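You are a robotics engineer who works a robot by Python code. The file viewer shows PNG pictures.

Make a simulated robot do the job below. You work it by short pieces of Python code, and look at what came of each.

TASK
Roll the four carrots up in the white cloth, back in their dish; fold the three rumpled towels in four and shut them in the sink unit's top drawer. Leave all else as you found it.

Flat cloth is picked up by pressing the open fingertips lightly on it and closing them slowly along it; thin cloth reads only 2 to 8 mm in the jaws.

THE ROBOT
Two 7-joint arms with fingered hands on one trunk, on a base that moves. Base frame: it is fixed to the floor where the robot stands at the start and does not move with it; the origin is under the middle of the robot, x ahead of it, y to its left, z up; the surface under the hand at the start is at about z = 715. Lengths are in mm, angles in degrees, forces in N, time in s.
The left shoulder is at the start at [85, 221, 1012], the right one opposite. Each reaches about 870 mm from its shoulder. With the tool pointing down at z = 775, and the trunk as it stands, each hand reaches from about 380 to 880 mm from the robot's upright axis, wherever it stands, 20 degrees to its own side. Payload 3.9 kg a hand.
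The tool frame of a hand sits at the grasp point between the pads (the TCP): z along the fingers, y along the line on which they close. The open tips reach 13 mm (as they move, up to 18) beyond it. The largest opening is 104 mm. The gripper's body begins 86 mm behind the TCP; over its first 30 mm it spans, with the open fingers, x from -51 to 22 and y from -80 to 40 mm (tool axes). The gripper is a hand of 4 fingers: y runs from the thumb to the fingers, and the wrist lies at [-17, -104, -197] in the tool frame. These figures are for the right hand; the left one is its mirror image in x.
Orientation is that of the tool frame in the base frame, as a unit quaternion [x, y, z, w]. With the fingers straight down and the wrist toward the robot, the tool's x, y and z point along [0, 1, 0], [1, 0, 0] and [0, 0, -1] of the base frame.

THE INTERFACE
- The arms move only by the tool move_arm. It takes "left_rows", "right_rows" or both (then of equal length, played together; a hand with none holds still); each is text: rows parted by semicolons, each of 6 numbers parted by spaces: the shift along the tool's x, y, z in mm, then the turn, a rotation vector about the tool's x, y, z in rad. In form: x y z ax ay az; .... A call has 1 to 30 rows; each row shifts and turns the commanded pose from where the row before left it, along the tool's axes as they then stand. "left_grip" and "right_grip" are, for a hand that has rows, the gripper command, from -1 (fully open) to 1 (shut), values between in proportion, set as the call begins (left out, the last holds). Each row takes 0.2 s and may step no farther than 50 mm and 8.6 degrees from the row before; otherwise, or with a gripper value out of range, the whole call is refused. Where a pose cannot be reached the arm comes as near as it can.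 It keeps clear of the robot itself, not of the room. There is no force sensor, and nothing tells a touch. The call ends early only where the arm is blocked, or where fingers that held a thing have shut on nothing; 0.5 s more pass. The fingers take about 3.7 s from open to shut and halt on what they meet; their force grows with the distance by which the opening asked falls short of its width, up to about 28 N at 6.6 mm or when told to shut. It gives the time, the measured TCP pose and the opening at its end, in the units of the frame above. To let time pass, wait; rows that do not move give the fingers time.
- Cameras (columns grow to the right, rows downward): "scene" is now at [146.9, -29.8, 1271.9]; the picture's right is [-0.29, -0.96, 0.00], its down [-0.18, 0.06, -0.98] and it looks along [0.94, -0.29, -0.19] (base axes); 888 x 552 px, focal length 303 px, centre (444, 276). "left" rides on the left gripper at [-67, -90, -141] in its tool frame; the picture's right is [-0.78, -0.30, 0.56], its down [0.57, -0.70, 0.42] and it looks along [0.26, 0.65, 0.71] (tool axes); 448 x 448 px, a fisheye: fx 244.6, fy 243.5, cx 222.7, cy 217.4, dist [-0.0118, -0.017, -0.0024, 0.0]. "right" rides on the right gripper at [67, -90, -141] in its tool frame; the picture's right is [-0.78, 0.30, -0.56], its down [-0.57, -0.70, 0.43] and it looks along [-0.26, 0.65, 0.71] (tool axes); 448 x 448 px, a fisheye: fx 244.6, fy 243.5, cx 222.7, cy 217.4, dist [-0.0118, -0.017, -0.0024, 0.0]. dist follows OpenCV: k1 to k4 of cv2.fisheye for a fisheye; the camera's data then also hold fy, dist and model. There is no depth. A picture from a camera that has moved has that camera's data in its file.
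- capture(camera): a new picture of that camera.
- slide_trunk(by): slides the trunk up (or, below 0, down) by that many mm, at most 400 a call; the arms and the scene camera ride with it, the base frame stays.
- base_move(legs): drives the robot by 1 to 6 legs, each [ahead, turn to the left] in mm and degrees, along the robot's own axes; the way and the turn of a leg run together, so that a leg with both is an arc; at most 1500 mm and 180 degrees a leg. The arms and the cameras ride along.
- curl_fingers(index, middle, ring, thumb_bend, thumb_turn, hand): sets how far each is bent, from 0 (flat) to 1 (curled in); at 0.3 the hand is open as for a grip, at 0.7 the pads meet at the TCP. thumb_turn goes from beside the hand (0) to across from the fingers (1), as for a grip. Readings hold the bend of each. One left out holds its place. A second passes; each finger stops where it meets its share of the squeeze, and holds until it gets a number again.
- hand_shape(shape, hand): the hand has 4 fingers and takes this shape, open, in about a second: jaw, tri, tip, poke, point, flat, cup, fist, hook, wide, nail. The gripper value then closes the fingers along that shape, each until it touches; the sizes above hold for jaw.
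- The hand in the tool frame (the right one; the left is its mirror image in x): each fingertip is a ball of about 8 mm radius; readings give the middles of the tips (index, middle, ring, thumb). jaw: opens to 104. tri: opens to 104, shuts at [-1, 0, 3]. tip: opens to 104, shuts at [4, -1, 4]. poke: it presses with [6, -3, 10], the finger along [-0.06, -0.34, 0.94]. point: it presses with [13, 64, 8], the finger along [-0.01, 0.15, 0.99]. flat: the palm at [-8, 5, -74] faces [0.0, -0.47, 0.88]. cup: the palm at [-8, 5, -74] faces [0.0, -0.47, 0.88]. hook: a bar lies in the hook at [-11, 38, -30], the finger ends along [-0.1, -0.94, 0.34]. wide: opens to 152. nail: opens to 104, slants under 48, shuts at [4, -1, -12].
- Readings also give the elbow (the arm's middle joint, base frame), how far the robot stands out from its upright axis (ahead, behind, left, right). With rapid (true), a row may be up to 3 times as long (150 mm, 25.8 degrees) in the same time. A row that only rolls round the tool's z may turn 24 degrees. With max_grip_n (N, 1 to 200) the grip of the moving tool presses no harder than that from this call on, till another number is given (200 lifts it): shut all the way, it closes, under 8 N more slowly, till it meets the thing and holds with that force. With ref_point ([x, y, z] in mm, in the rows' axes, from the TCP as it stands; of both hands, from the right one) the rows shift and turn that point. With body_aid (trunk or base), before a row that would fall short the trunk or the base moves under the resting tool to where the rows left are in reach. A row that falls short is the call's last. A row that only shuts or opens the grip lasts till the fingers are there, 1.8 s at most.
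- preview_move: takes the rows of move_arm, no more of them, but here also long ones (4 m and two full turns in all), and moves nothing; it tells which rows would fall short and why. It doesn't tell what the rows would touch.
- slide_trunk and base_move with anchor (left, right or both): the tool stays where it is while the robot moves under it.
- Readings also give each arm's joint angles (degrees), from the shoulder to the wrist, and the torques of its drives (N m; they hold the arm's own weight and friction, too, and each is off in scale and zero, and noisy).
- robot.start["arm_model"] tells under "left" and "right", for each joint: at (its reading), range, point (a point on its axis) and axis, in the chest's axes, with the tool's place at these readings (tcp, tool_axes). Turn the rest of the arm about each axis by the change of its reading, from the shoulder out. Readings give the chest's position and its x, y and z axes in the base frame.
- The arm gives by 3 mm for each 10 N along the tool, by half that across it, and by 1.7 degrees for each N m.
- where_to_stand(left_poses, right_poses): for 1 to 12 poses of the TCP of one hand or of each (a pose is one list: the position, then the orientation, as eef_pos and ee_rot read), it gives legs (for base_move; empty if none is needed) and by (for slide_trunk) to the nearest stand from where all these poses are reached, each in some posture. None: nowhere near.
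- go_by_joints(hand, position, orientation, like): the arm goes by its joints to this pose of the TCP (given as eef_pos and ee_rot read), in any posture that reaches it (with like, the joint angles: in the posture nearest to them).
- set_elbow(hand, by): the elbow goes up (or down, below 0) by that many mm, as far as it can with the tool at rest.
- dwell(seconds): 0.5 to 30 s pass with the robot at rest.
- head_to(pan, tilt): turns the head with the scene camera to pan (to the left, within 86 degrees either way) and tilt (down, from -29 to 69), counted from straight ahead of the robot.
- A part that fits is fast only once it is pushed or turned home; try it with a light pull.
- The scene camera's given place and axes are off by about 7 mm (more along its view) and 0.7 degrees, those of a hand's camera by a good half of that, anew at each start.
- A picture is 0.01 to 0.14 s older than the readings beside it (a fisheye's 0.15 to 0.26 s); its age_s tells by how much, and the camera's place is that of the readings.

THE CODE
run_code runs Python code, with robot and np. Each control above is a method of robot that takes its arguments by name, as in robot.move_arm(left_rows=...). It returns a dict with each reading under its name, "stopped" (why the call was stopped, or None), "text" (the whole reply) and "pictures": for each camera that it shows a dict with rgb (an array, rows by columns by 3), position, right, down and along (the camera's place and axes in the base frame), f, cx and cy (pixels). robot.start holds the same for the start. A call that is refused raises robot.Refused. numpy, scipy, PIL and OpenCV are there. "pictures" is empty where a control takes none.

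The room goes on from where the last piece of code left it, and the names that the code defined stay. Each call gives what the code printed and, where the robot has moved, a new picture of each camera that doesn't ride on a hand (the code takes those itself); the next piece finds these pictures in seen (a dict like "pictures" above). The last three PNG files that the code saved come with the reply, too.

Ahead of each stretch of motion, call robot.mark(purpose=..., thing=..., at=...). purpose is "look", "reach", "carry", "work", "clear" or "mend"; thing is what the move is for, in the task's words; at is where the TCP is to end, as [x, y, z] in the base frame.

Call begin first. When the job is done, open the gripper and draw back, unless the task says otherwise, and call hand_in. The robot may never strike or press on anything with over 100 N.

Request:
begin()

```text
The code runs in /workdir/runs/start0.
t: 0.0
left_eef_pos: [552.3, 254.0, 996.0]
left_ee_rot: [0.706, 0.708, 0.002, 0.002]
left_grip_width: 103.7
left_shape: jaw
left_bend: [0.3, 0.3, 0.3, 0.3, 0.98]
left_fingertips: [[-11.8, 58.7, 2.9], [10.9, 60.0, 3.7], [35.4, 59.7, 0.7], [0.8, -59.7, 1.2]]
left_joint angles: [49.0, 72.2, -16.2, 122.6, 69.5, -96.8, 49.4]
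left_joint torques: [12.68, 7.55, 7.5, -0.63, -1.21, 0.49, -0.06]
left_elbow: [233.9, 469.9, 993.0]
right_eef_pos: [552.4, -247.7, 910.6]
right_ee_rot: [0.707, 0.707, -0.002, -0.004]
right_grip_width: 103.7
right_shape: jaw
right_bend: [0.3, 0.3, 0.3, 0.3, 0.98]
right_fingertips: [[12.6, 59.4, 3.0], [-11.1, 60.5, 3.5], [-34.8, 59.1, -0.3], [-0.2, -60.0, 1.2]]
right_joint angles: [56.7, 87.6, -38.2, 108.2, -101.0, 72.8, -142.6]
right_joint torques: [13.32, 6.71, 9.65, -1.57, 0.43, -0.67, 0.09]
right_elbow: [195.0, -487.8, 1051.1]
trunk travel left (down, up): [-458.0, 482.0]
robot x, y, heading: [1.4, 1.3, -0.2]
stands out: [630.0, 240.0, 550.0, 550.0]
chest position: [0.1, -0.1, 1005.2]
chest axes: [[1.0, 0.0, -0.0002], [0.0, 1.0, 0.0], [0.0002, 0.0, 1.0]]
head pan, tilt: [-17.0, 11.0]
at 0 s; pictures: scene
```

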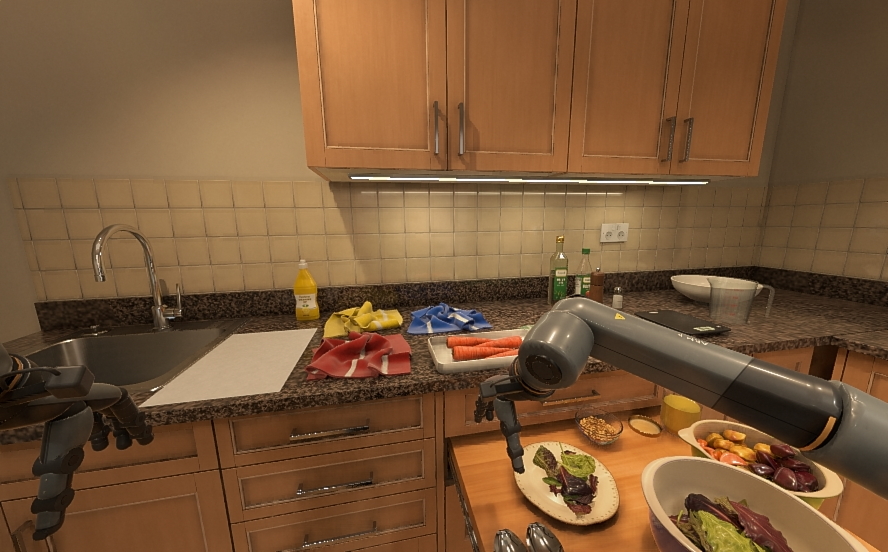

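```python
import numpy as np, cv2, json
from PIL import Image
s=robot.start
print({k:v for k,v in s.items() if k not in('pictures','text','arm_model')})
print(s['arm_model'])
p=s['pictures']['scene']
print({k:v for k,v in p.items() if k!='rgb'})
Image.fromarray(p['rgb']).resize((1776,1104),Image.LANCZOS).save('s0.png')
l=robot.capture(camera='left'); r=robot.capture(camera='right')
print(l.keys())
print({k:v for k,v in l['pictures']['left'].items() if k!='rgb'})
Image.fromarray(np.hstack([l['pictures']['left']['rgb'],r['pictures']['right']['rgb']])).resize((1792,896),Image.LANCZOS).save('h0.png')
```

```text
{'stopped': None, 't': 0.0, 'left_eef_pos': [552.3, 254.0, 996.0], 'left_ee_rot': [0.706, 0.708, 0.002, 0.002], 'left_grip_width': 103.7, 'left_shape': 'jaw', 'left_bend': [0.3, 0.3, 0.3, 0.3, 0.98], 'left_fingertips': [[-11.8, 58.7, 2.9], [10.9, 60.0, 3.7], [35.4, 59.7, 0.7], [0.8, -59.7, 1.2]], 'left_joint angles': [49.0, 72.2, -16.2, 122.6, 69.5, -96.8, 49.4], 'left_joint torques': [12.68, 7.55, 7.5, -0.63, -1.21, 0.49, -0.06], 'left_elbow': [233.9, 469.9, 993.0], 'right_eef_pos': [552.4, -247.7, 910.6], 'right_ee_rot': [0.707, 0.707, -0.002, -0.004], 'right_grip_width': 103.7, 'right_shape': 'jaw', 'right_bend': [0.3, 0.3, 0.3, 0.3, 0.98], 'right_fingertips': [[12.6, 59.4, 3.0], [-11.1, 60.5, 3.5], [-34.8, 59.1, -0.3], [-0.2, -60.0, 1.2]], 'right_joint angles': [56.7, 87.6, -38.2, 108.2, -101.0, 72.8, -142.6], 'right_joint torques': [13.32, 6.71, 9.65, -1.57, 0.43, -0.67, 0.09], 'right_elbow': [195.0, -487.8, 1051.1], 'trunk travel left (down, up)': [-458.0, 482.0], 'robot x, y, heading': [1.4, 1.3, -0.2], 'stands out': [630.0, 240.0, 550.0, 550.0], 'chest position': [0.1, -0.1, 1005.2], 'chest axes': [[1.0, 0.0, -0.0002], [0.0, 1.0, 0.0], [0.0002, 0.0, 1.0]], 'head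 pan, tilt': [-17.0, 11.0]}
{'left': {'at': [48.98, 72.23, -16.18, 122.57, 69.46, -96.75, 49.45], 'range': [[-66.0, 170.0], [-23.0, 147.0], [-147.0, 147.0], [2.0, 144.0], [-164.0, 164.0], [-115.0, 115.0], [-172.0, 172.0]], 'point': [[69.8, 153.5, 0.1], [85.3, 221.0, 6.8], [122.8, 298.5, -3.3], [234.3, 469.9, -12.1], [306.4, 405.1, 46.1], [446.2, 270.7, 187.1], [479.6, 270.7, 143.4]], 'axis': [[0.0, -0.9553, -0.2955], [0.6562, -0.223, 0.7209], [-0.4323, -0.8941, 0.117], [0.4111, -0.3109, -0.857], [-0.4436, 0.7531, -0.486], [-0.6016, -0.6521, -0.4614], [-0.6075, -0.0015, 0.7943]], 'slides': [False, False, False, False, False, False, False], 'tcp': [552.1, 254.1, -8.7], 'tool_axes': [[-0.0029, 1.0, -0.0004], [1.0, 0.003, 0.0072], [0.0072, -0.0004, -1.0]]}, 'right': {'at': [56.7, 87.63, -38.17, 108.19, -101.03, 72.84, -142.59], 'range': [[-66.0, 170.0], [-23.0, 147.0], [-147.0, 147.0], [2.0, 144.0], [-164.0, 164.0], [-115.0, 115.0], [-172.0, 172.0]], 'point': [[69.8, -153.5, 0.1], [87.0, -220.3, 8.9], [111.3, -303.1, 17.9], [195.3, -487.5, 46.5], [297.4, -448.4, 75.4], [449.2, -264.9, 103.3], [482.0, -264.8, 59.2]], 'axis': [[0.0, -0.9553, 0.2955], [-0.5489, -0.247, -0.7985], [0.2798, -0.9545, 0.1029], [-0.2801, 0.0213, 0.9598], [0.7851, 0.5805, 0.2162], [-0.4887, 0.7949, -0.3596], [0.5952, 0.0024, -0.8036]], 'slides': [False, False, False, False, False, False, False], 'tcp': [552.0, -247.6, -94.0], 'tool_axes': [[-0.0007, 1.0, 0.0025], [1.0, 0.0007, -0.0082], [-0.0082, 0.0025, -1.0]]}}
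{'position': array([ 146.9,  -29.8, 1271.9]), 'right': array([-0.2926, -0.9562,  0.    ]), 'down': array([-0.1826,  0.0558, -0.9816]), 'along': array([ 0.9386, -0.2872, -0.1909]), 'f': 303.0, 'cx': 444.0, 'cy': 276.0, 'age_s': 0.026}
dict_keys(['stopped', 'text', 'taken', 'pictures'])
{'position': array([ 461.9,  187.7, 1135.8]), 'right': array([-0.2893, -0.7773, -0.5587]), 'down': array([-0.7014,  0.5693, -0.4289]), 'along': array([ 0.6515,  0.2678, -0.7099]), 'f': 244.6, 'cx': 222.7, 'cy': 217.4, 'fy': 243.5, 'dist': array([-0.0118, -0.017 , -0.0024,  0.    ]), 'model': 'fisheye', 'age_s': 0.179}
at 0 s; pictures: s0.png, h0.png
```

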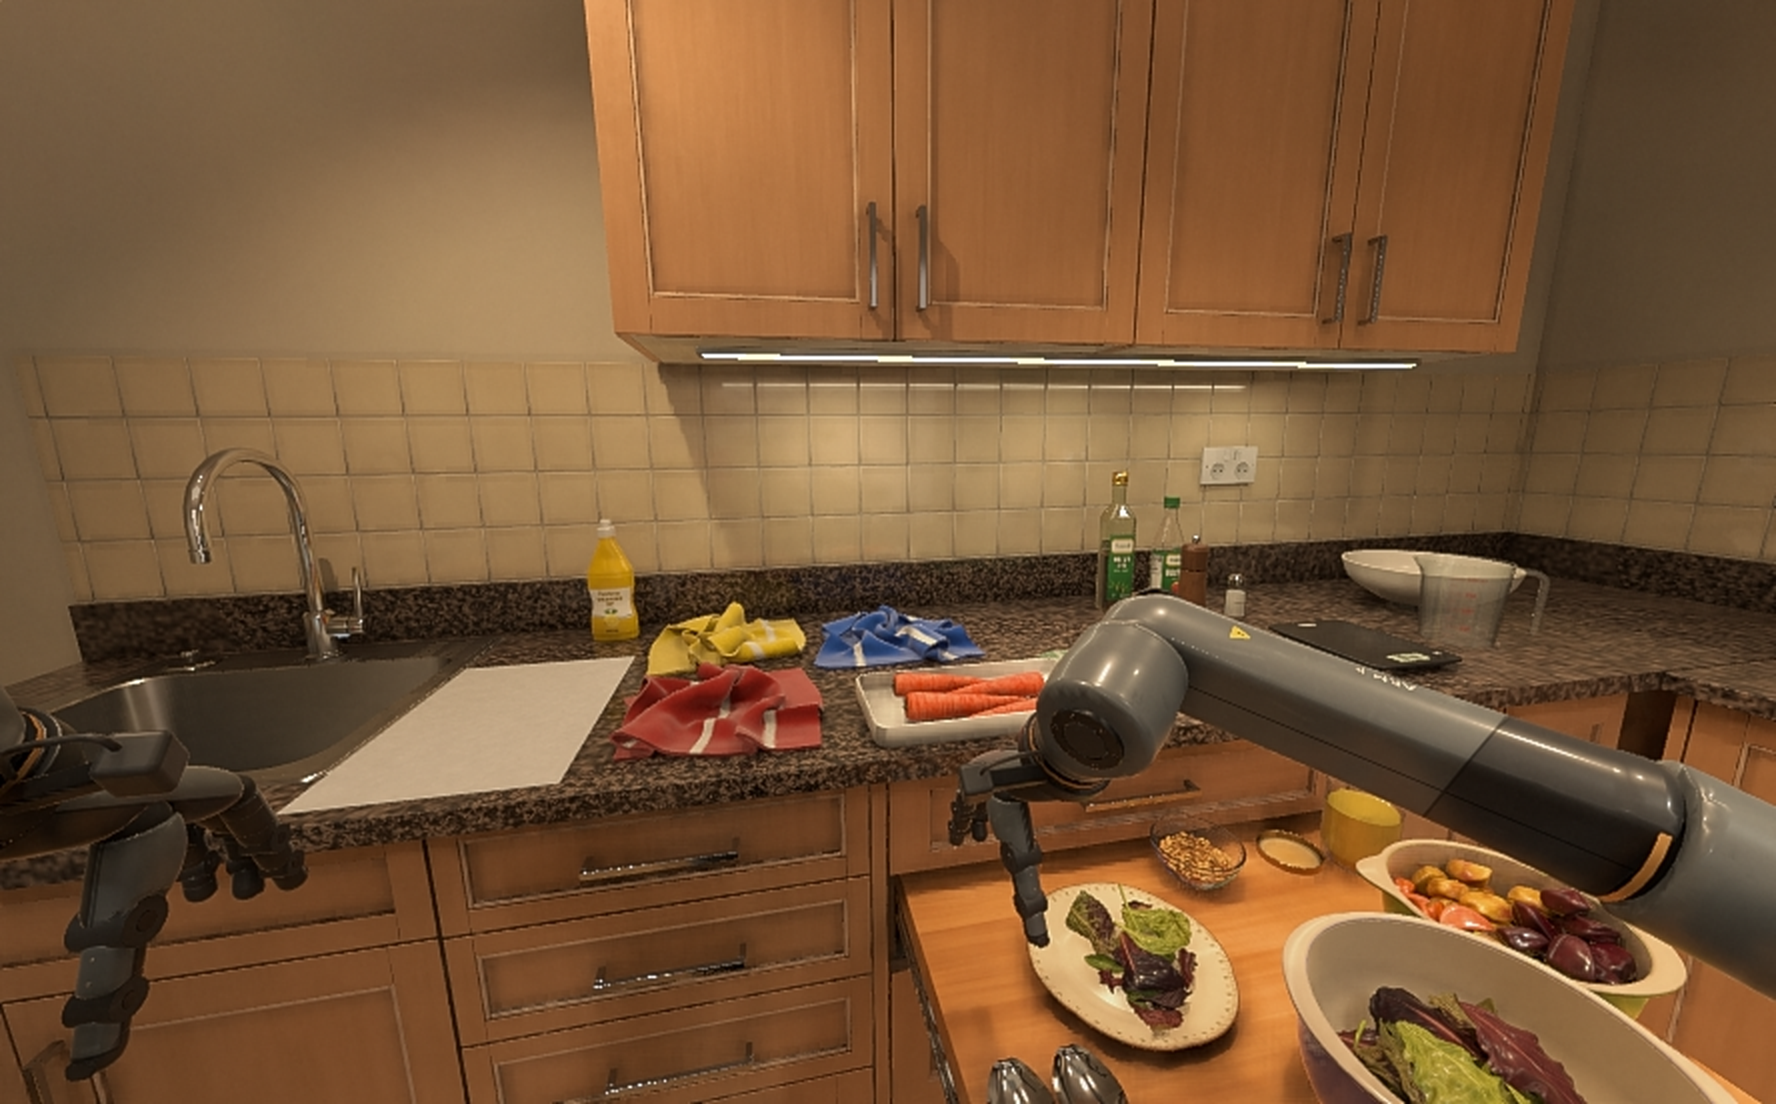

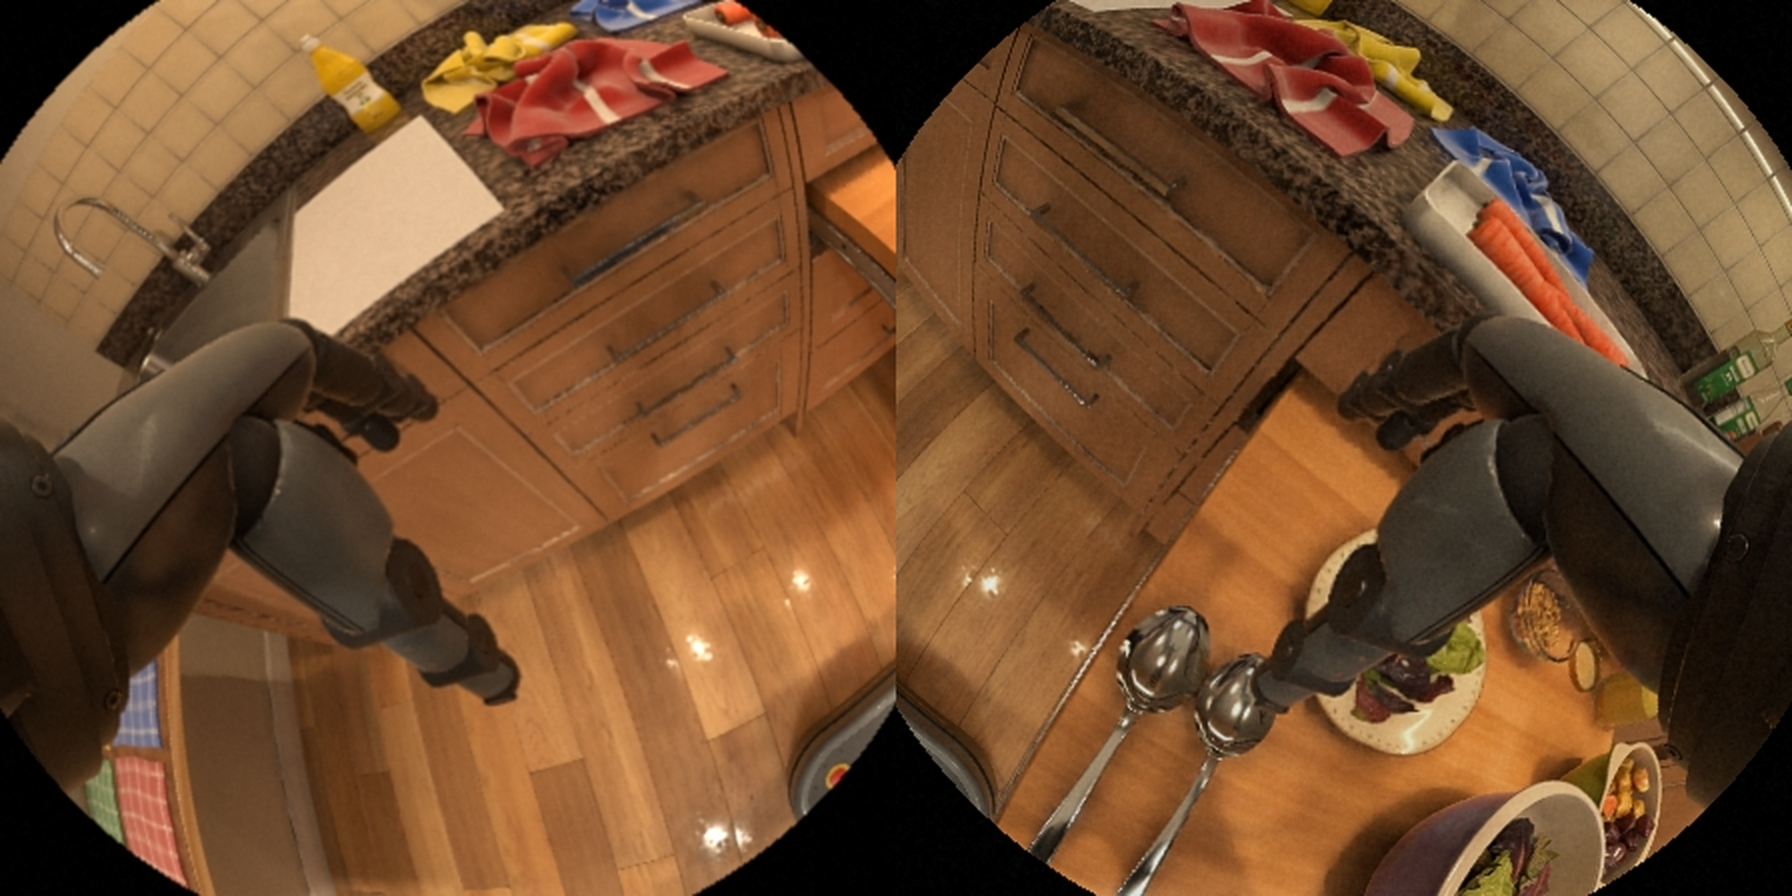

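```python
from scipy.spatial.transform import Rotation as Rot
def ray(p,u,v):
    if p.get('model')=='fisheye':
        x=(u-p['cx'])/p['f']; y=(v-p['cy'])/p['fy']
        td=np.hypot(x,y); th=td; k=p['dist']
        for i in range(20):
            f=th*(1+k[0]*th**2+k[1]*th**4+k[2]*th**6+k[3]*th**8)-td
            df=1+3*k[0]*th**2+5*k[1]*th**4+7*k[2]*th**6+9*k[3]*th**8
            th-=f/df
        s=np.sin(th)/max(td,1e-9)
        d=np.array([x*s,y*s,np.cos(th)])
    else:
        d=np.array([(u-p['cx'])/p['f'],(v-p['cy'])/p['f'],1.0])
    w=d[0]*np.array(p['right'])+d[1]*np.array(p['down'])+d[2]*np.array(p['along'])
    return np.array(p['position'],float), w/np.linalg.norm(w)
def onz(p,u,v,z):
    o,d=ray(p,u,v); return o+d*(z-o[2])/d[2]
def onx(p,u,v,x):
    o,d=ray(p,u,v); return o+d*(x-o[0])/d[0]
def proj(p,P):
    P=np.asarray(P,float)
    d=P-np.array(p['position']); x=d@np.array(p['right']); y=d@np.array(p['down']); z=d@np.array(p['along'])
    if p.get('model')=='fisheye':
        r=np.hypot(x,y); th=np.arctan2(r,z); k=p['dist']
        td=th*(1+k[0]*th**2+k[1]*th**4+k[2]*th**6+k[3]*th**8)
        s=td/np.maximum(r,1e-9)
        return np.stack([p['cx']+p['f']*x*s,p['cy']+p['fy']*y*s],-1)
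    z=np.maximum(z,1e-3)
    return np.stack([p['cx']+p['f']*x/z,p['cy']+p['f']*y/z],-1)
def tri(*obs):
    A=np.zeros((3,3));b=np.zeros(3);rs=[]
    for p,u,v in obs:
        o,d=ray(p,u,v);M=np.eye(3)-np.outer(d,d);A+=M;b+=M@o;rs.append((o,M))
    X=np.linalg.solve(A,b)
    return X.round(1),[round(float(np.linalg.norm(M@(X-o))),1) for o,M in rs]
S0=p;L0=l['pictures']['left'];R0=r['pictures']['right']
print('cloth near right',tri((S0,561/2,782/2),(L0,503/2,209/2)))
print('cloth far right',tri((S0,634/2,657/2),(L0,421/2,115/2)))
print('cloth far left',tri((S0,465/2,668/2),(L0,295/2,212/2)))
print('bottle top',tri((S0,605/2,520/2),(L0,305/2,38/2)))
print('handle top L',tri((S0,583/2,876/2),(L0,573/2,283/2),(R0,(1057-896)/2,110/2)))
print('handle top R',tri((S0,738/2,857/2),(L0,703/2,205/2),(R0,(1170-896)/2,197/2)))
print('table corner',onz(S0,903/2,878/2,715), onz(S0,985/2,1100/2,715))
print(onz(R0,(1300-896)/2,375/2,715),onz(R0,(1010-896)/2,800/2,715))
```

```text
cloth near right (array([852.5, 139.8, 896.3]), [10.1, 10.1])
cloth far right (array([1220.5,  102. ,  909.2]), [13.5, 13.5])
cloth far left (array([1166.8,  336. ,  935.5]), [13.5, 13.5])
bottle top (array([1309.9,  143.7, 1131.2]), [10.2, 10.2])
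handle top L (array([818.1, 125.1, 797.5]), [10.3, 13.3, 5.3])
handle top R (array([811.4, -43.5, 788.2]), [9.5, 12.7, 4.7])
table corner [ 792.23687601 -247.34566526  715.        ] [ 522.09443438 -231.06737912  715.        ]
[ 795.27654429 -240.19467003  715.        ] [ 352.89874302 -198.57784497  715.        ]
at 0 s; pictures: none, as the robot has not moved
```

```python
def sv(p,name,k=2,box=None):
    im=Image.fromarray(p['rgb'])
    if box is not None: im=im.crop(box)
    im.resize((int(im.width*k),int(im.height*k)),Image.LANCZOS).save(name)
robot.mark(purpose='look',thing='the room, sink unit and floor',at=[552,254,996])
a=robot.head_to(pan=45,tilt=35); S1=a['pictures']['scene'] if 'scene' in a['pictures'] else robot.capture(camera='scene')['pictures']['scene']
print(a['text'])
sv(S1,'s1.png')
a=robot.head_to(pan=-20,tilt=48); S2=a['pictures']['scene'] if 'scene' in a['pictures'] else robot.capture(camera='scene')['pictures']['scene']
sv(S2,'s2.png')
```

```text
t: 1.7
left_eef_pos: [552.3, 254.0, 996.0]
left_ee_rot: [0.706, 0.708, 0.002, 0.002]
left_grip_width: 103.7
left_shape: jaw
left_bend: [0.3, 0.3, 0.3, 0.3, 0.98]
left_fingertips: [[-11.8, 58.7, 2.9], [10.9, 60.0, 3.7], [35.4, 59.7, 0.7], [0.8, -59.7, 1.2]]
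left_joint angles: [49.0, 72.2, -16.2, 122.6, 69.5, -96.8, 49.5]
left_joint torques: [12.73, 7.34, 7.42, -0.6, -1.23, 0.51, -0.05]
left_elbow: [233.9, 469.9, 993.0]
right_eef_pos: [552.3, -247.7, 910.6]
right_ee_rot: [0.707, 0.707, -0.002, -0.004]
right_grip_width: 103.7
right_shape: jaw
right_bend: [0.3, 0.3, 0.3, 0.3, 0.98]
right_fingertips: [[12.6, 59.4, 3.0], [-11.1, 60.5, 3.5], [-34.8, 59.1, -0.3], [-0.2, -60.0, 1.2]]
right_joint angles: [56.7, 87.6, -38.2, 108.2, -101.0, 72.8, -142.6]
right_joint torques: [12.9, 6.95, 9.19, -1.57, 0.42, -0.63, 0.1]
right_elbow: [195.0, -487.8, 1051.1]
trunk travel left (down, up): [-458.0, 482.0]
robot x, y, heading: [1.4, 1.3, -0.2]
stands out: [630.0, 240.0, 550.0, 550.0]
chest position: [0.1, -0.1, 1005.2]
chest axes: [[1.0, 0.0, -0.0002], [0.0, 1.0, 0.0], [0.0002, 0.0, 1.0]]
head pan, tilt: [45.0, 35.0]
at 3 s; pictures: scene, s1.png, s2.png
```

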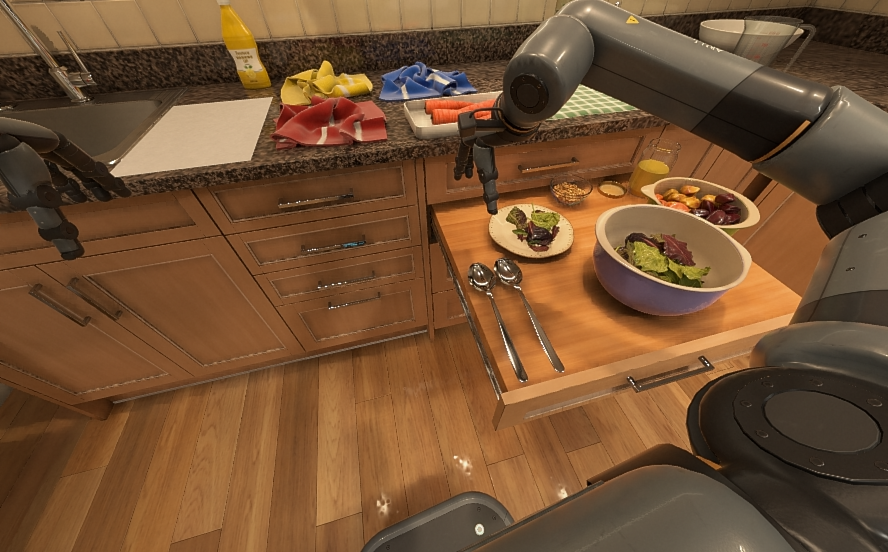

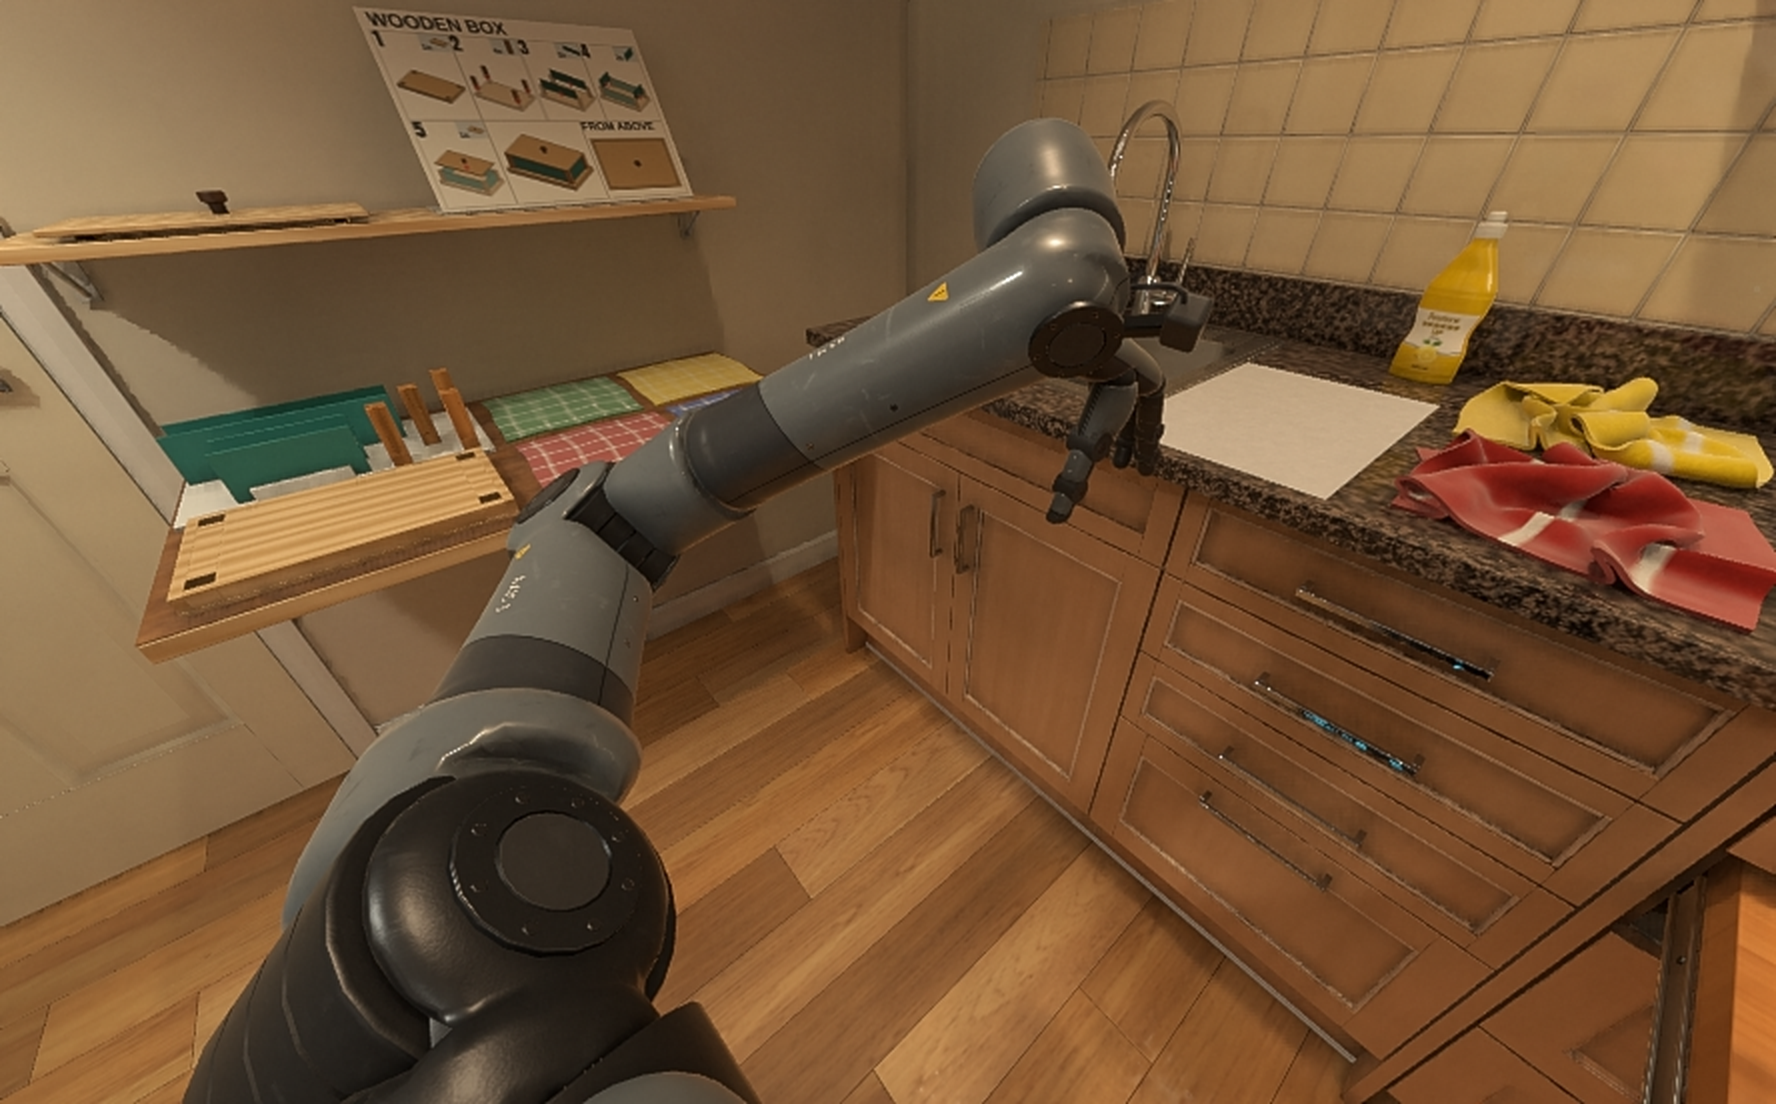

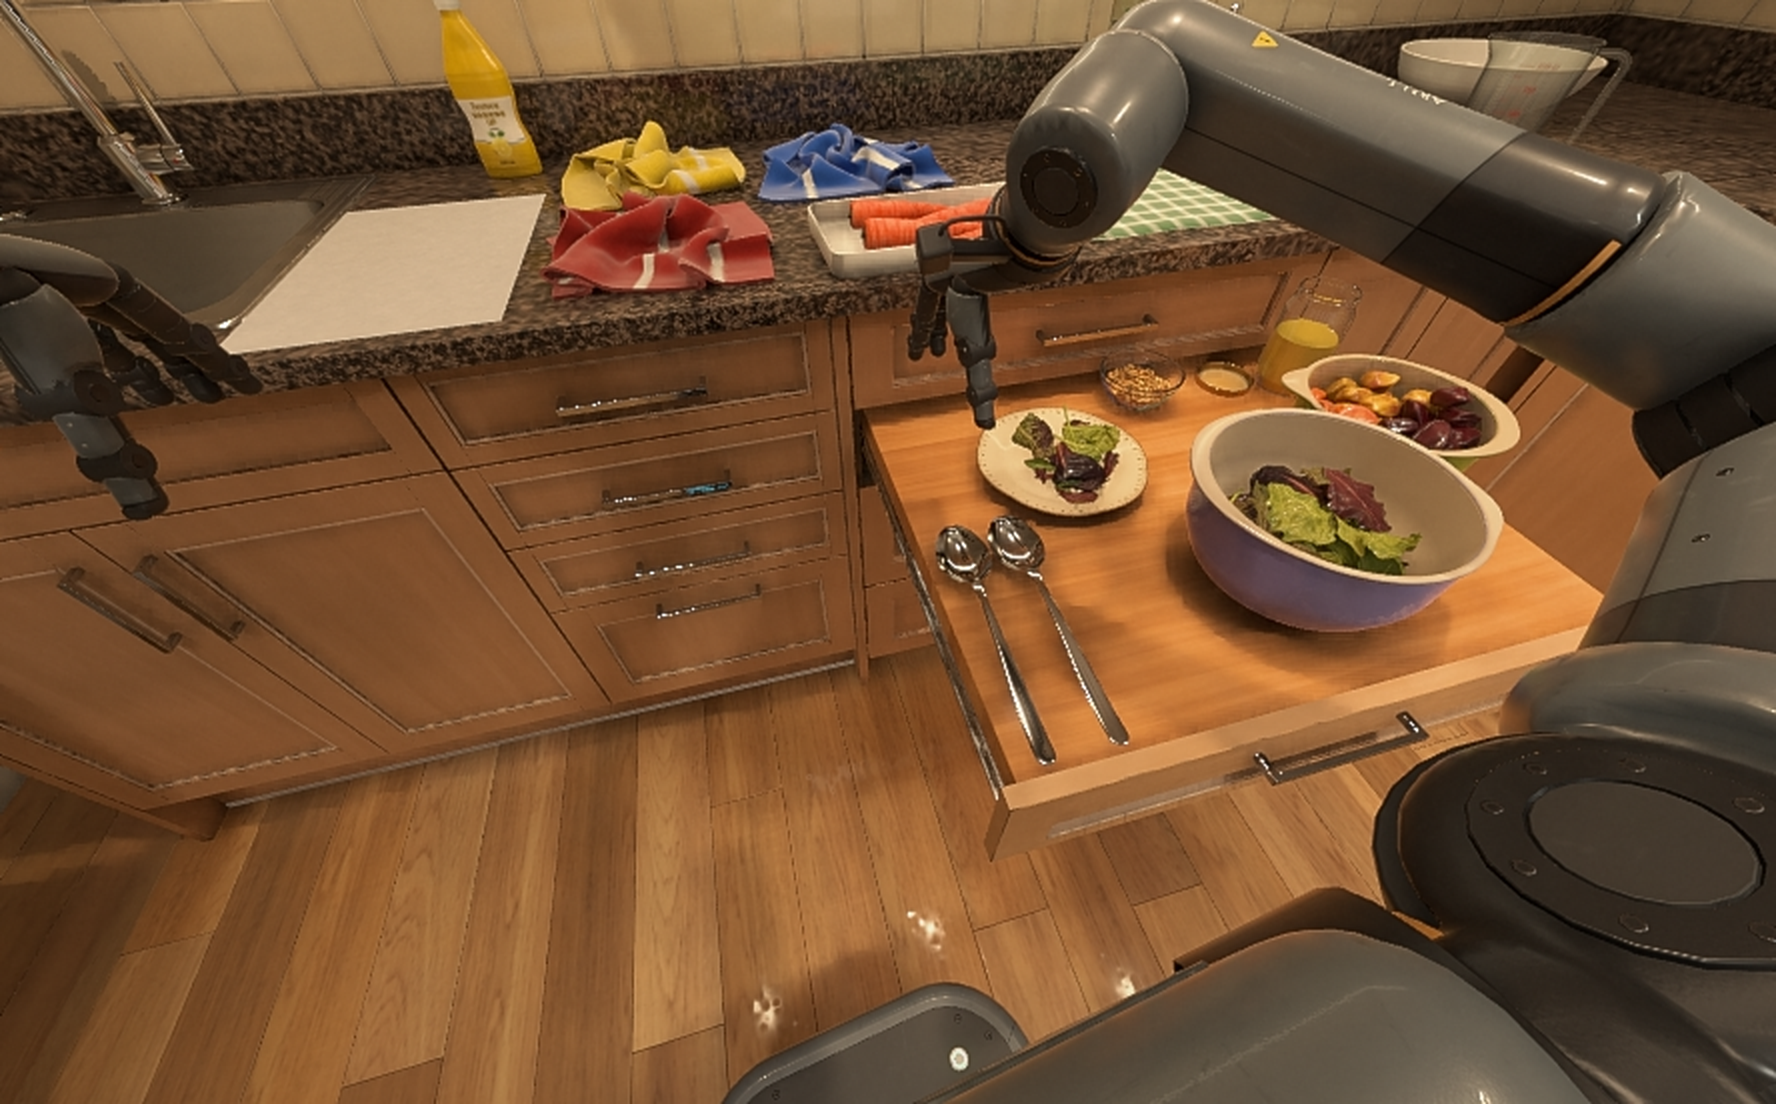

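```python
def ortho(p,z,x0,x1,y0,y1,res=1.0,grid=50,name=None,marks=None):
    # picture: up = +x, left = +y
    xs=np.arange(x1,x0,-res); ys=np.arange(y1,y0,-res)
    X,Y=np.meshgrid(xs,ys,indexing='ij')
    P=np.stack([X,Y,np.full_like(X,z,dtype=float)],-1)
    uv=proj(p,P).astype(np.float32)
    im=cv2.remap(p['rgb'],uv[...,0],uv[...,1],cv2.INTER_CUBIC)
    if grid:
        ov=im.copy()
        for x in np.arange(np.ceil(x0/grid)*grid,x1,grid):
            r_=int(round((x1-x)/res)); cv2.line(ov,(0,r_),(im.shape[1],r_),(0,255,255),1)
        for y in np.arange(np.ceil(y0/grid)*grid,y1,grid):
            c_=int(round((y1-y)/res)); cv2.line(ov,(c_,0),(c_,im.shape[0]),(0,255,255),1)
        im=cv2.addWeighted(ov,0.25,im,0.75,0)
        for x in np.arange(np.ceil(x0/grid)*grid,x1,grid):
            r_=int(round((x1-x)/res)); cv2.putText(im,str(int(x)),(2,r_-2),0,0.42,(0,255,255),1,cv2.LINE_AA)
        for y in np.arange(np.ceil(y0/grid)*grid,y1,grid):
            c_=int(round((y1-y)/res)); cv2.putText(im,str(int(y)),(c_+2,12),0,0.42,(0,255,255),1,cv2.LINE_AA)
    if marks is not None:
        for m in marks:
            cv2.circle(im,(int(round((y1-m[1])/res)),int(round((x1-m[0])/res))),4,(0,255,0),1,cv2.LINE_AA)
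    if name: Image.fromarray(im).save(name)
    return im
ortho(S2,900,700,1450,-700,700,1.0,100,'o.png')
print('base front', onz(S2,940/2,985/2,250),onz(S2,730/2,1100/2,250),onz(S2,940/2,985/2,150))
print('table', onz(S2,1003/2,795/2,725),onz(S2,868/2,410/2,715))
print('plinth', onz(S2,228/2,806/2,0),onz(S2,856/2,665/2,0))
print('cloth', [tri((S0,a/2,b/2),(S1,c/2,d/2),(S2,e/2,f/2)) for a,b,c,d,e,f in [(561,782,1327,498,502,320),(634,657,1439,405,545,195),(465,668,1251,363,346,213)]])
for q in [(386,378),(447,470),(832,318),(838,408)]:
    print(onx(S2,q[0]/2,q[1]/2,830))
print('wallcab',onx(S0,616/2,333/2,1100),onx(S0,660/2,362/2,1420))
```

```text
base front [ 206.73820059 -129.04302809  250.        ] [189.5808005  146.53817591 250.        ] [ 214.80720138 -139.46743448  150.        ]
table [ 264.41151633 -175.06037182  725.        ] [ 804.95006194 -245.99199599  715.        ]
plinth [ 965.33421264 1035.2379181     0.        ] [ 846.74415839 -212.56094322    0.        ]
cloth [(array([768.6, 124.7, 933.7]), [4.3, 6.8, 4.5]), (array([1111.3,   90.1,  937.4]), [5.7, 10.3, 6.9]), (array([1118. ,  316.5,  940.4]), [3.6, 7.5, 7.6])]
[830.         270.84550631 861.68270721]
[830.         273.98361019 738.16498195]
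[ 830.         -210.51955399  842.98821386]
[ 830.         -209.82976369  710.57156435]
wallcab [1100.          72.413759  1409.3679038] [1420.           33.58617048 1406.42607416]
at 3 s; pictures: o.png
```

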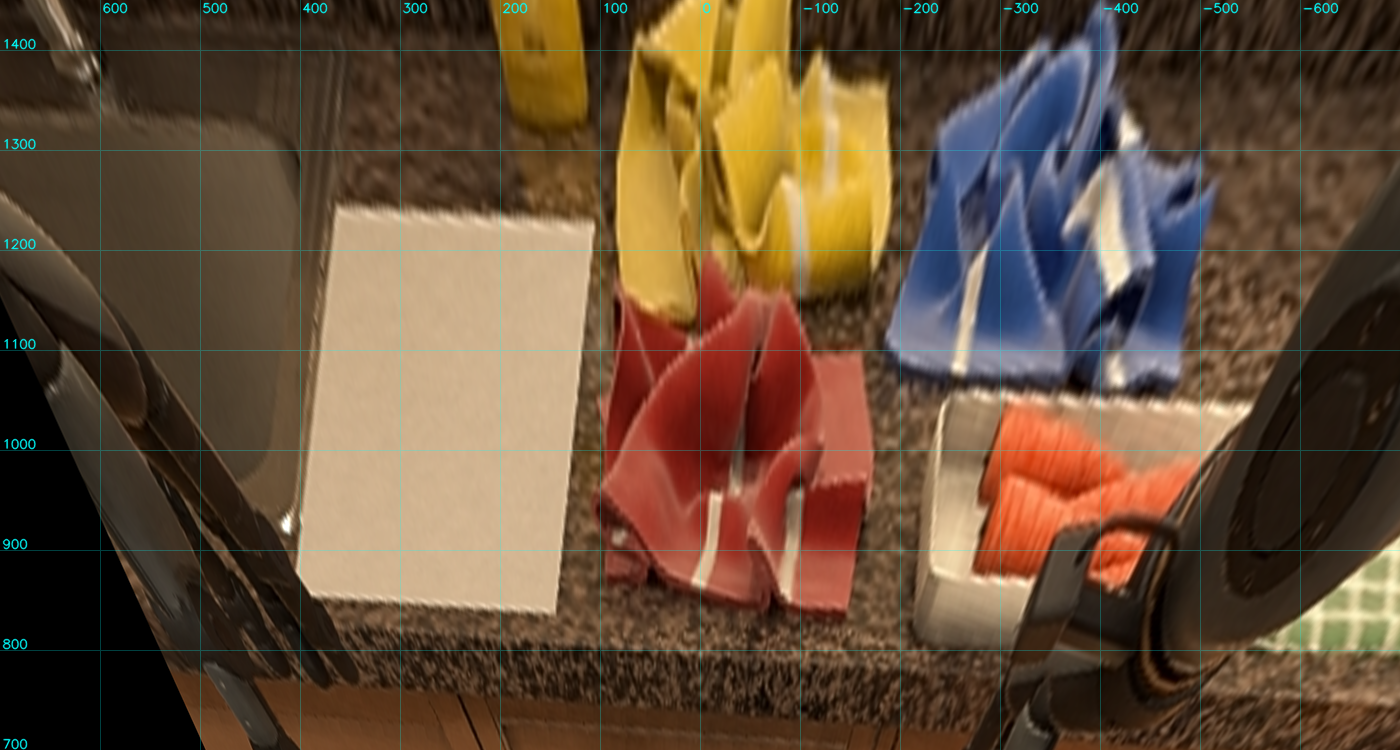

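```python
for z in (100,200,300):
    print(z,[onz(L0,u/2,v/2,z).round() for u,v in [(790,790),(810,730),(890,660),(800,815)]],[onz(R0,(u-896)/2,v/2,z).round() for u,v in [(1000,810),(985,770),(900,690)]],[onz(S2,u/2,v/2,z).round() for u,v in [(725,1100),(760,1055),(930,985),(975,990),(1025,1045)]])
print('estop',tri((L0,838/2,775/2),(S2,959/2,1058/2)))
print([m for m in dir(robot) if not m.startswith('_')])
import inspect
for m in ['move_arm','preview_move','where_to_stand','go_by_joints','base_move','slide_trunk','curl_fingers','hand_shape','set_elbow','mark']:
    try: print(m,inspect.signature(getattr(robot,m)))
    except Exception as e: print(m,e)
q=[0.7071,0.7071,0,0]
print(robot.where_to_stand(left_poses=[[1230,360,915]+q,[850,400,915]+q,[1000,250,1250]+q],right_poses=[[1230,100,915]+q,[930,-400,930]+q,[1200,-350,930]+q,[840,140,915]+q])['text'])
```

```text
100 [array([147., 208., 100.]), array([249., 127., 100.]), array([261., -83., 100.]), array([ 71., 207., 100.])] [array([ 117., -219.,  100.]), array([ 184., -167.,  100.]), array([212.,  40., 100.])] [array([201., 180., 100.]), array([232., 126., 100.]), array([ 224., -131.,  100.]), array([ 195., -191.,  100.]), array([ 113., -231.,  100.])]
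200 [array([177., 206., 200.]), array([270., 133., 200.]), array([281., -57., 200.]), array([109., 205., 200.])] [array([ 153., -215.,  200.]), array([ 213., -168.,  200.]), array([239.,  16., 200.])] [array([195., 161., 200.]), array([222., 112., 200.]), array([ 215., -121.,  200.]), array([ 189., -177.,  200.]), array([ 115., -212.,  200.])]
300 [array([208., 204., 300.]), array([290., 139., 300.]), array([300., -30., 300.]), array([147., 203., 300.])] [array([ 190., -211.,  300.]), array([ 242., -170.,  300.]), array([265.,  -7., 300.])] [array([188., 143., 300.]), array([213.,  98., 300.]), array([ 207., -112.,  300.]), array([ 183., -162.,  300.]), array([ 116., -194.,  300.])]
estop (array([138.8,  -3.6, 221.7]), [120.6, 120.6])
['Refused', 'start']
move_arm (**given)
preview_move (**given)
where_to_stand (**given)
go_by_joints (**given)
base_move (**given)
slide_trunk (**given)
curl_fingers (**given)
hand_shape (**given)
set_elbow (**given)
mark (**given)
legs: [[0.0, 8.1], [530.3, 0.0], [0.0, -8.1]]
by: 0.0
at 3 s; pictures: scene
```

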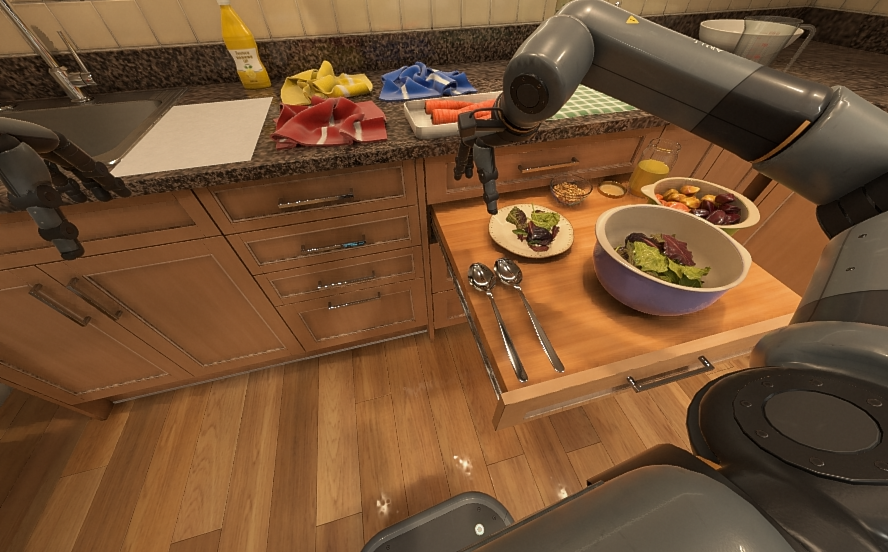

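```python
from scipy.optimize import least_squares
AM=robot.start['arm_model']
def rodr(ax,a):
    x,y,z=ax; c=np.cos(a); s=np.sin(a); C=1-c
    return np.array([[c+x*x*C,x*y*C-z*s,x*z*C+y*s],[y*x*C+z*s,c+y*y*C,y*z*C-x*s],[z*x*C-y*s,z*y*C+x*s,c+z*z*C]])
_M={h:dict(at=np.array(AM[h]['at']),pt=np.array(AM[h]['point']),ax=np.array(AM[h]['axis'])/np.linalg.norm(AM[h]['axis'],axis=1)[:,None],tcp=np.array(AM[h]['tcp']),R=Rot.from_matrix(np.array(AM[h]['tool_axes']).T).as_matrix(),rng=np.array(AM[h]['range'])) for h in('left','right')}
def fk(h,q):
    m=_M[h]; R=np.eye(3); t=np.zeros(3); pts=[];axs=[]
    for i in range(7):
        pts.append(R@m['pt'][i]+t); axs.append(R@m['ax'][i])
        Ri=rodr(m['ax'][i],np.radians(q[i]-m['at'][i])); ti=m['pt'][i]-Ri@m['pt'][i]
        t=R@ti+t; R=R@Ri
    return R@m['tcp']+t, R@m['R'], np.array(pts), np.array(axs)
def ik(h,P,Rt,q0,margin=3,it=60):
    m=_M[h]; q=np.array(q0,float); lo=m['rng'][:,0]+margin; hi=m['rng'][:,1]-margin
    for k in range(it):
        p,R,pts,axs=fk(h,q)
        e=np.r_[P-p,200*Rot.from_matrix(Rt@R.T).as_rotvec()]
        if np.linalg.norm(e)<0.5: break
        J=np.vstack([np.cross(axs,p-pts).T,200*axs.T])
        act=np.ones(7)
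        for _ in range(3):
            Jm=J*act; dq=np.degrees(Jm.T@np.linalg.solve(Jm@Jm.T+300*np.eye(6),e))
            bad=((q<=lo+1e-6)&(dq<0))|((q>=hi-1e-6)&(dq>0))
            if not bad.any(): break
            act[bad]=0
        dq*=min(1,15/max(np.abs(dq).max(),1e-9))
        q=np.clip(q+dq,lo,hi)
    return q,np.linalg.norm(e)
RD=np.array([[0,1,0],[1,0,0],[0,0,-1.]]).T
def ori(yaw=0,pitch=0,roll=0):
    # yaw about base z (left +); pitch>0: fingers lean ahead (away from wrist side); roll about the hand's forward axis
    return Rot.from_euler('ZYX',[yaw,-pitch,roll],degrees=True).as_matrix()@RD
for dz in (-230,-330,-400):
  for yaw in (0,45,90):
    print('tool z rel chest',dz,'right hand yaw',yaw)
    for x in range(900,249,-100):
        row=''
        for y in range(400,-601,-100):
            q,e=ik('right',np.array([x,y,dz]),ori(yaw),_M['right']['at'])
            row+='#' if e<1 else '.'
        print(x,row)
```

```text
tool z rel chest -230 right hand yaw 0
900 ...........
800 .....##....
700 ...#####...
600 ..#######..
500 .########..
400 .#####.#...
300 .####.....#
tool z rel chest -230 right hand yaw 45
900 ...........
800 ...........
700 ...........
600 ..##.......
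500 .####....#.
400 ######...##
300 ####......#
tool z rel chest -230 right hand yaw 90
900 ...........
800 ...........
700 .....#.....
600 ....#......
500 ....#......
400 ....#......
300 ..........#
tool z rel chest -330 right hand yaw 0
900 ...........
800 .....#.....
700 ...#####...
600 ..#######..
500 .########..
400 .########..
300 .####...###
tool z rel chest -330 right hand yaw 45
900 ...........
800 ...........
700 ........#..
600 ..##.......
500 .#####.....
400 .#####..##.
300 .####.#####
tool z rel chest -330 right hand yaw 90
900 ...........
800 ...........
700 ...........
600 ...###.....
500 ...###.....
400 ...###.....
300 ..####...#.
tool z rel chest -400 right hand yaw 0
900 ...........
800 ...........
700 ...#####...
600 ..#######..
500 ..#######..
400 .########..
300 ..####.####
tool z rel chest -400 right hand yaw 45
900 ...........
800 ...........
700 .......#...
600 ...#..####.
500 .#######.##
400 .######...#
300 .#########.
tool z rel chest -400 right hand yaw 90
900 ...........
800 ...........
700 ...........
600 ...####....
500 ...###.....
400 ...###.....
300 ..####.....
at 3 s; pictures: none, as the robot has not moved
```

```python
def cap(c='scene'):
    return robot.capture(camera=c)['pictures'][c]
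ST=dict(robot.start)
def upd(a):
    for k,v in a.items():
        if k not in('pictures','text'): ST[k]=v
    return a
def brief(a=None):
    if a is not None: upd(a)
    print('t',ST['t'],'stopped',ST.get('stopped'),'base',ST['robot x, y, heading'],'chest',ST['chest position'])
    for h in('left','right'):
        print(' ',h,ST[h+'_eef_pos'],'w',ST[h+'_grip_width'],'q',ST[h+'_joint angles'],'elb',ST[h+'_elbow'])
robot.mark(purpose='reach',thing='the carrots and the white cloth on the counter',at=[950,-150,1110])
brief(robot.slide_trunk(by=200))
brief(robot.head_to(pan=-5,tilt=35))
S3=cap(); sv(S3,'s3.png')
```

```text
t 6.6 stopped None base [1.4, 1.3, -0.2] chest [0.6, -0.1, 1204.6]
  left [553.1, 254.1, 1195.0] w 103.7 q [49.0, 72.4, -16.3, 122.5, 69.5, -96.6, 49.5] elb [233.9, 470.2, 1193.1]
  right [553.2, -247.4, 1109.9] w 103.7 q [56.8, 87.6, -38.4, 108.1, -101.1, 72.8, -142.6] elb [196.1, -486.9, 1251.0]
t 7.8 stopped None base [1.4, 1.3, -0.2] chest [0.3, -0.2, 1204.7]
  left [552.5, 254.1, 1195.6] w 103.7 q [49.1, 72.4, -16.3, 122.5, 69.6, -96.6, 49.5] elb [233.9, 470.2, 1193.1]
  right [552.8, -247.4, 1110.6] w 103.7 q [56.9, 87.6, -38.4, 108.1, -101.0, 72.8, -142.6] elb [196.1, -486.9, 1251.0]
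at 8 s; pictures: scene, s3.png
```

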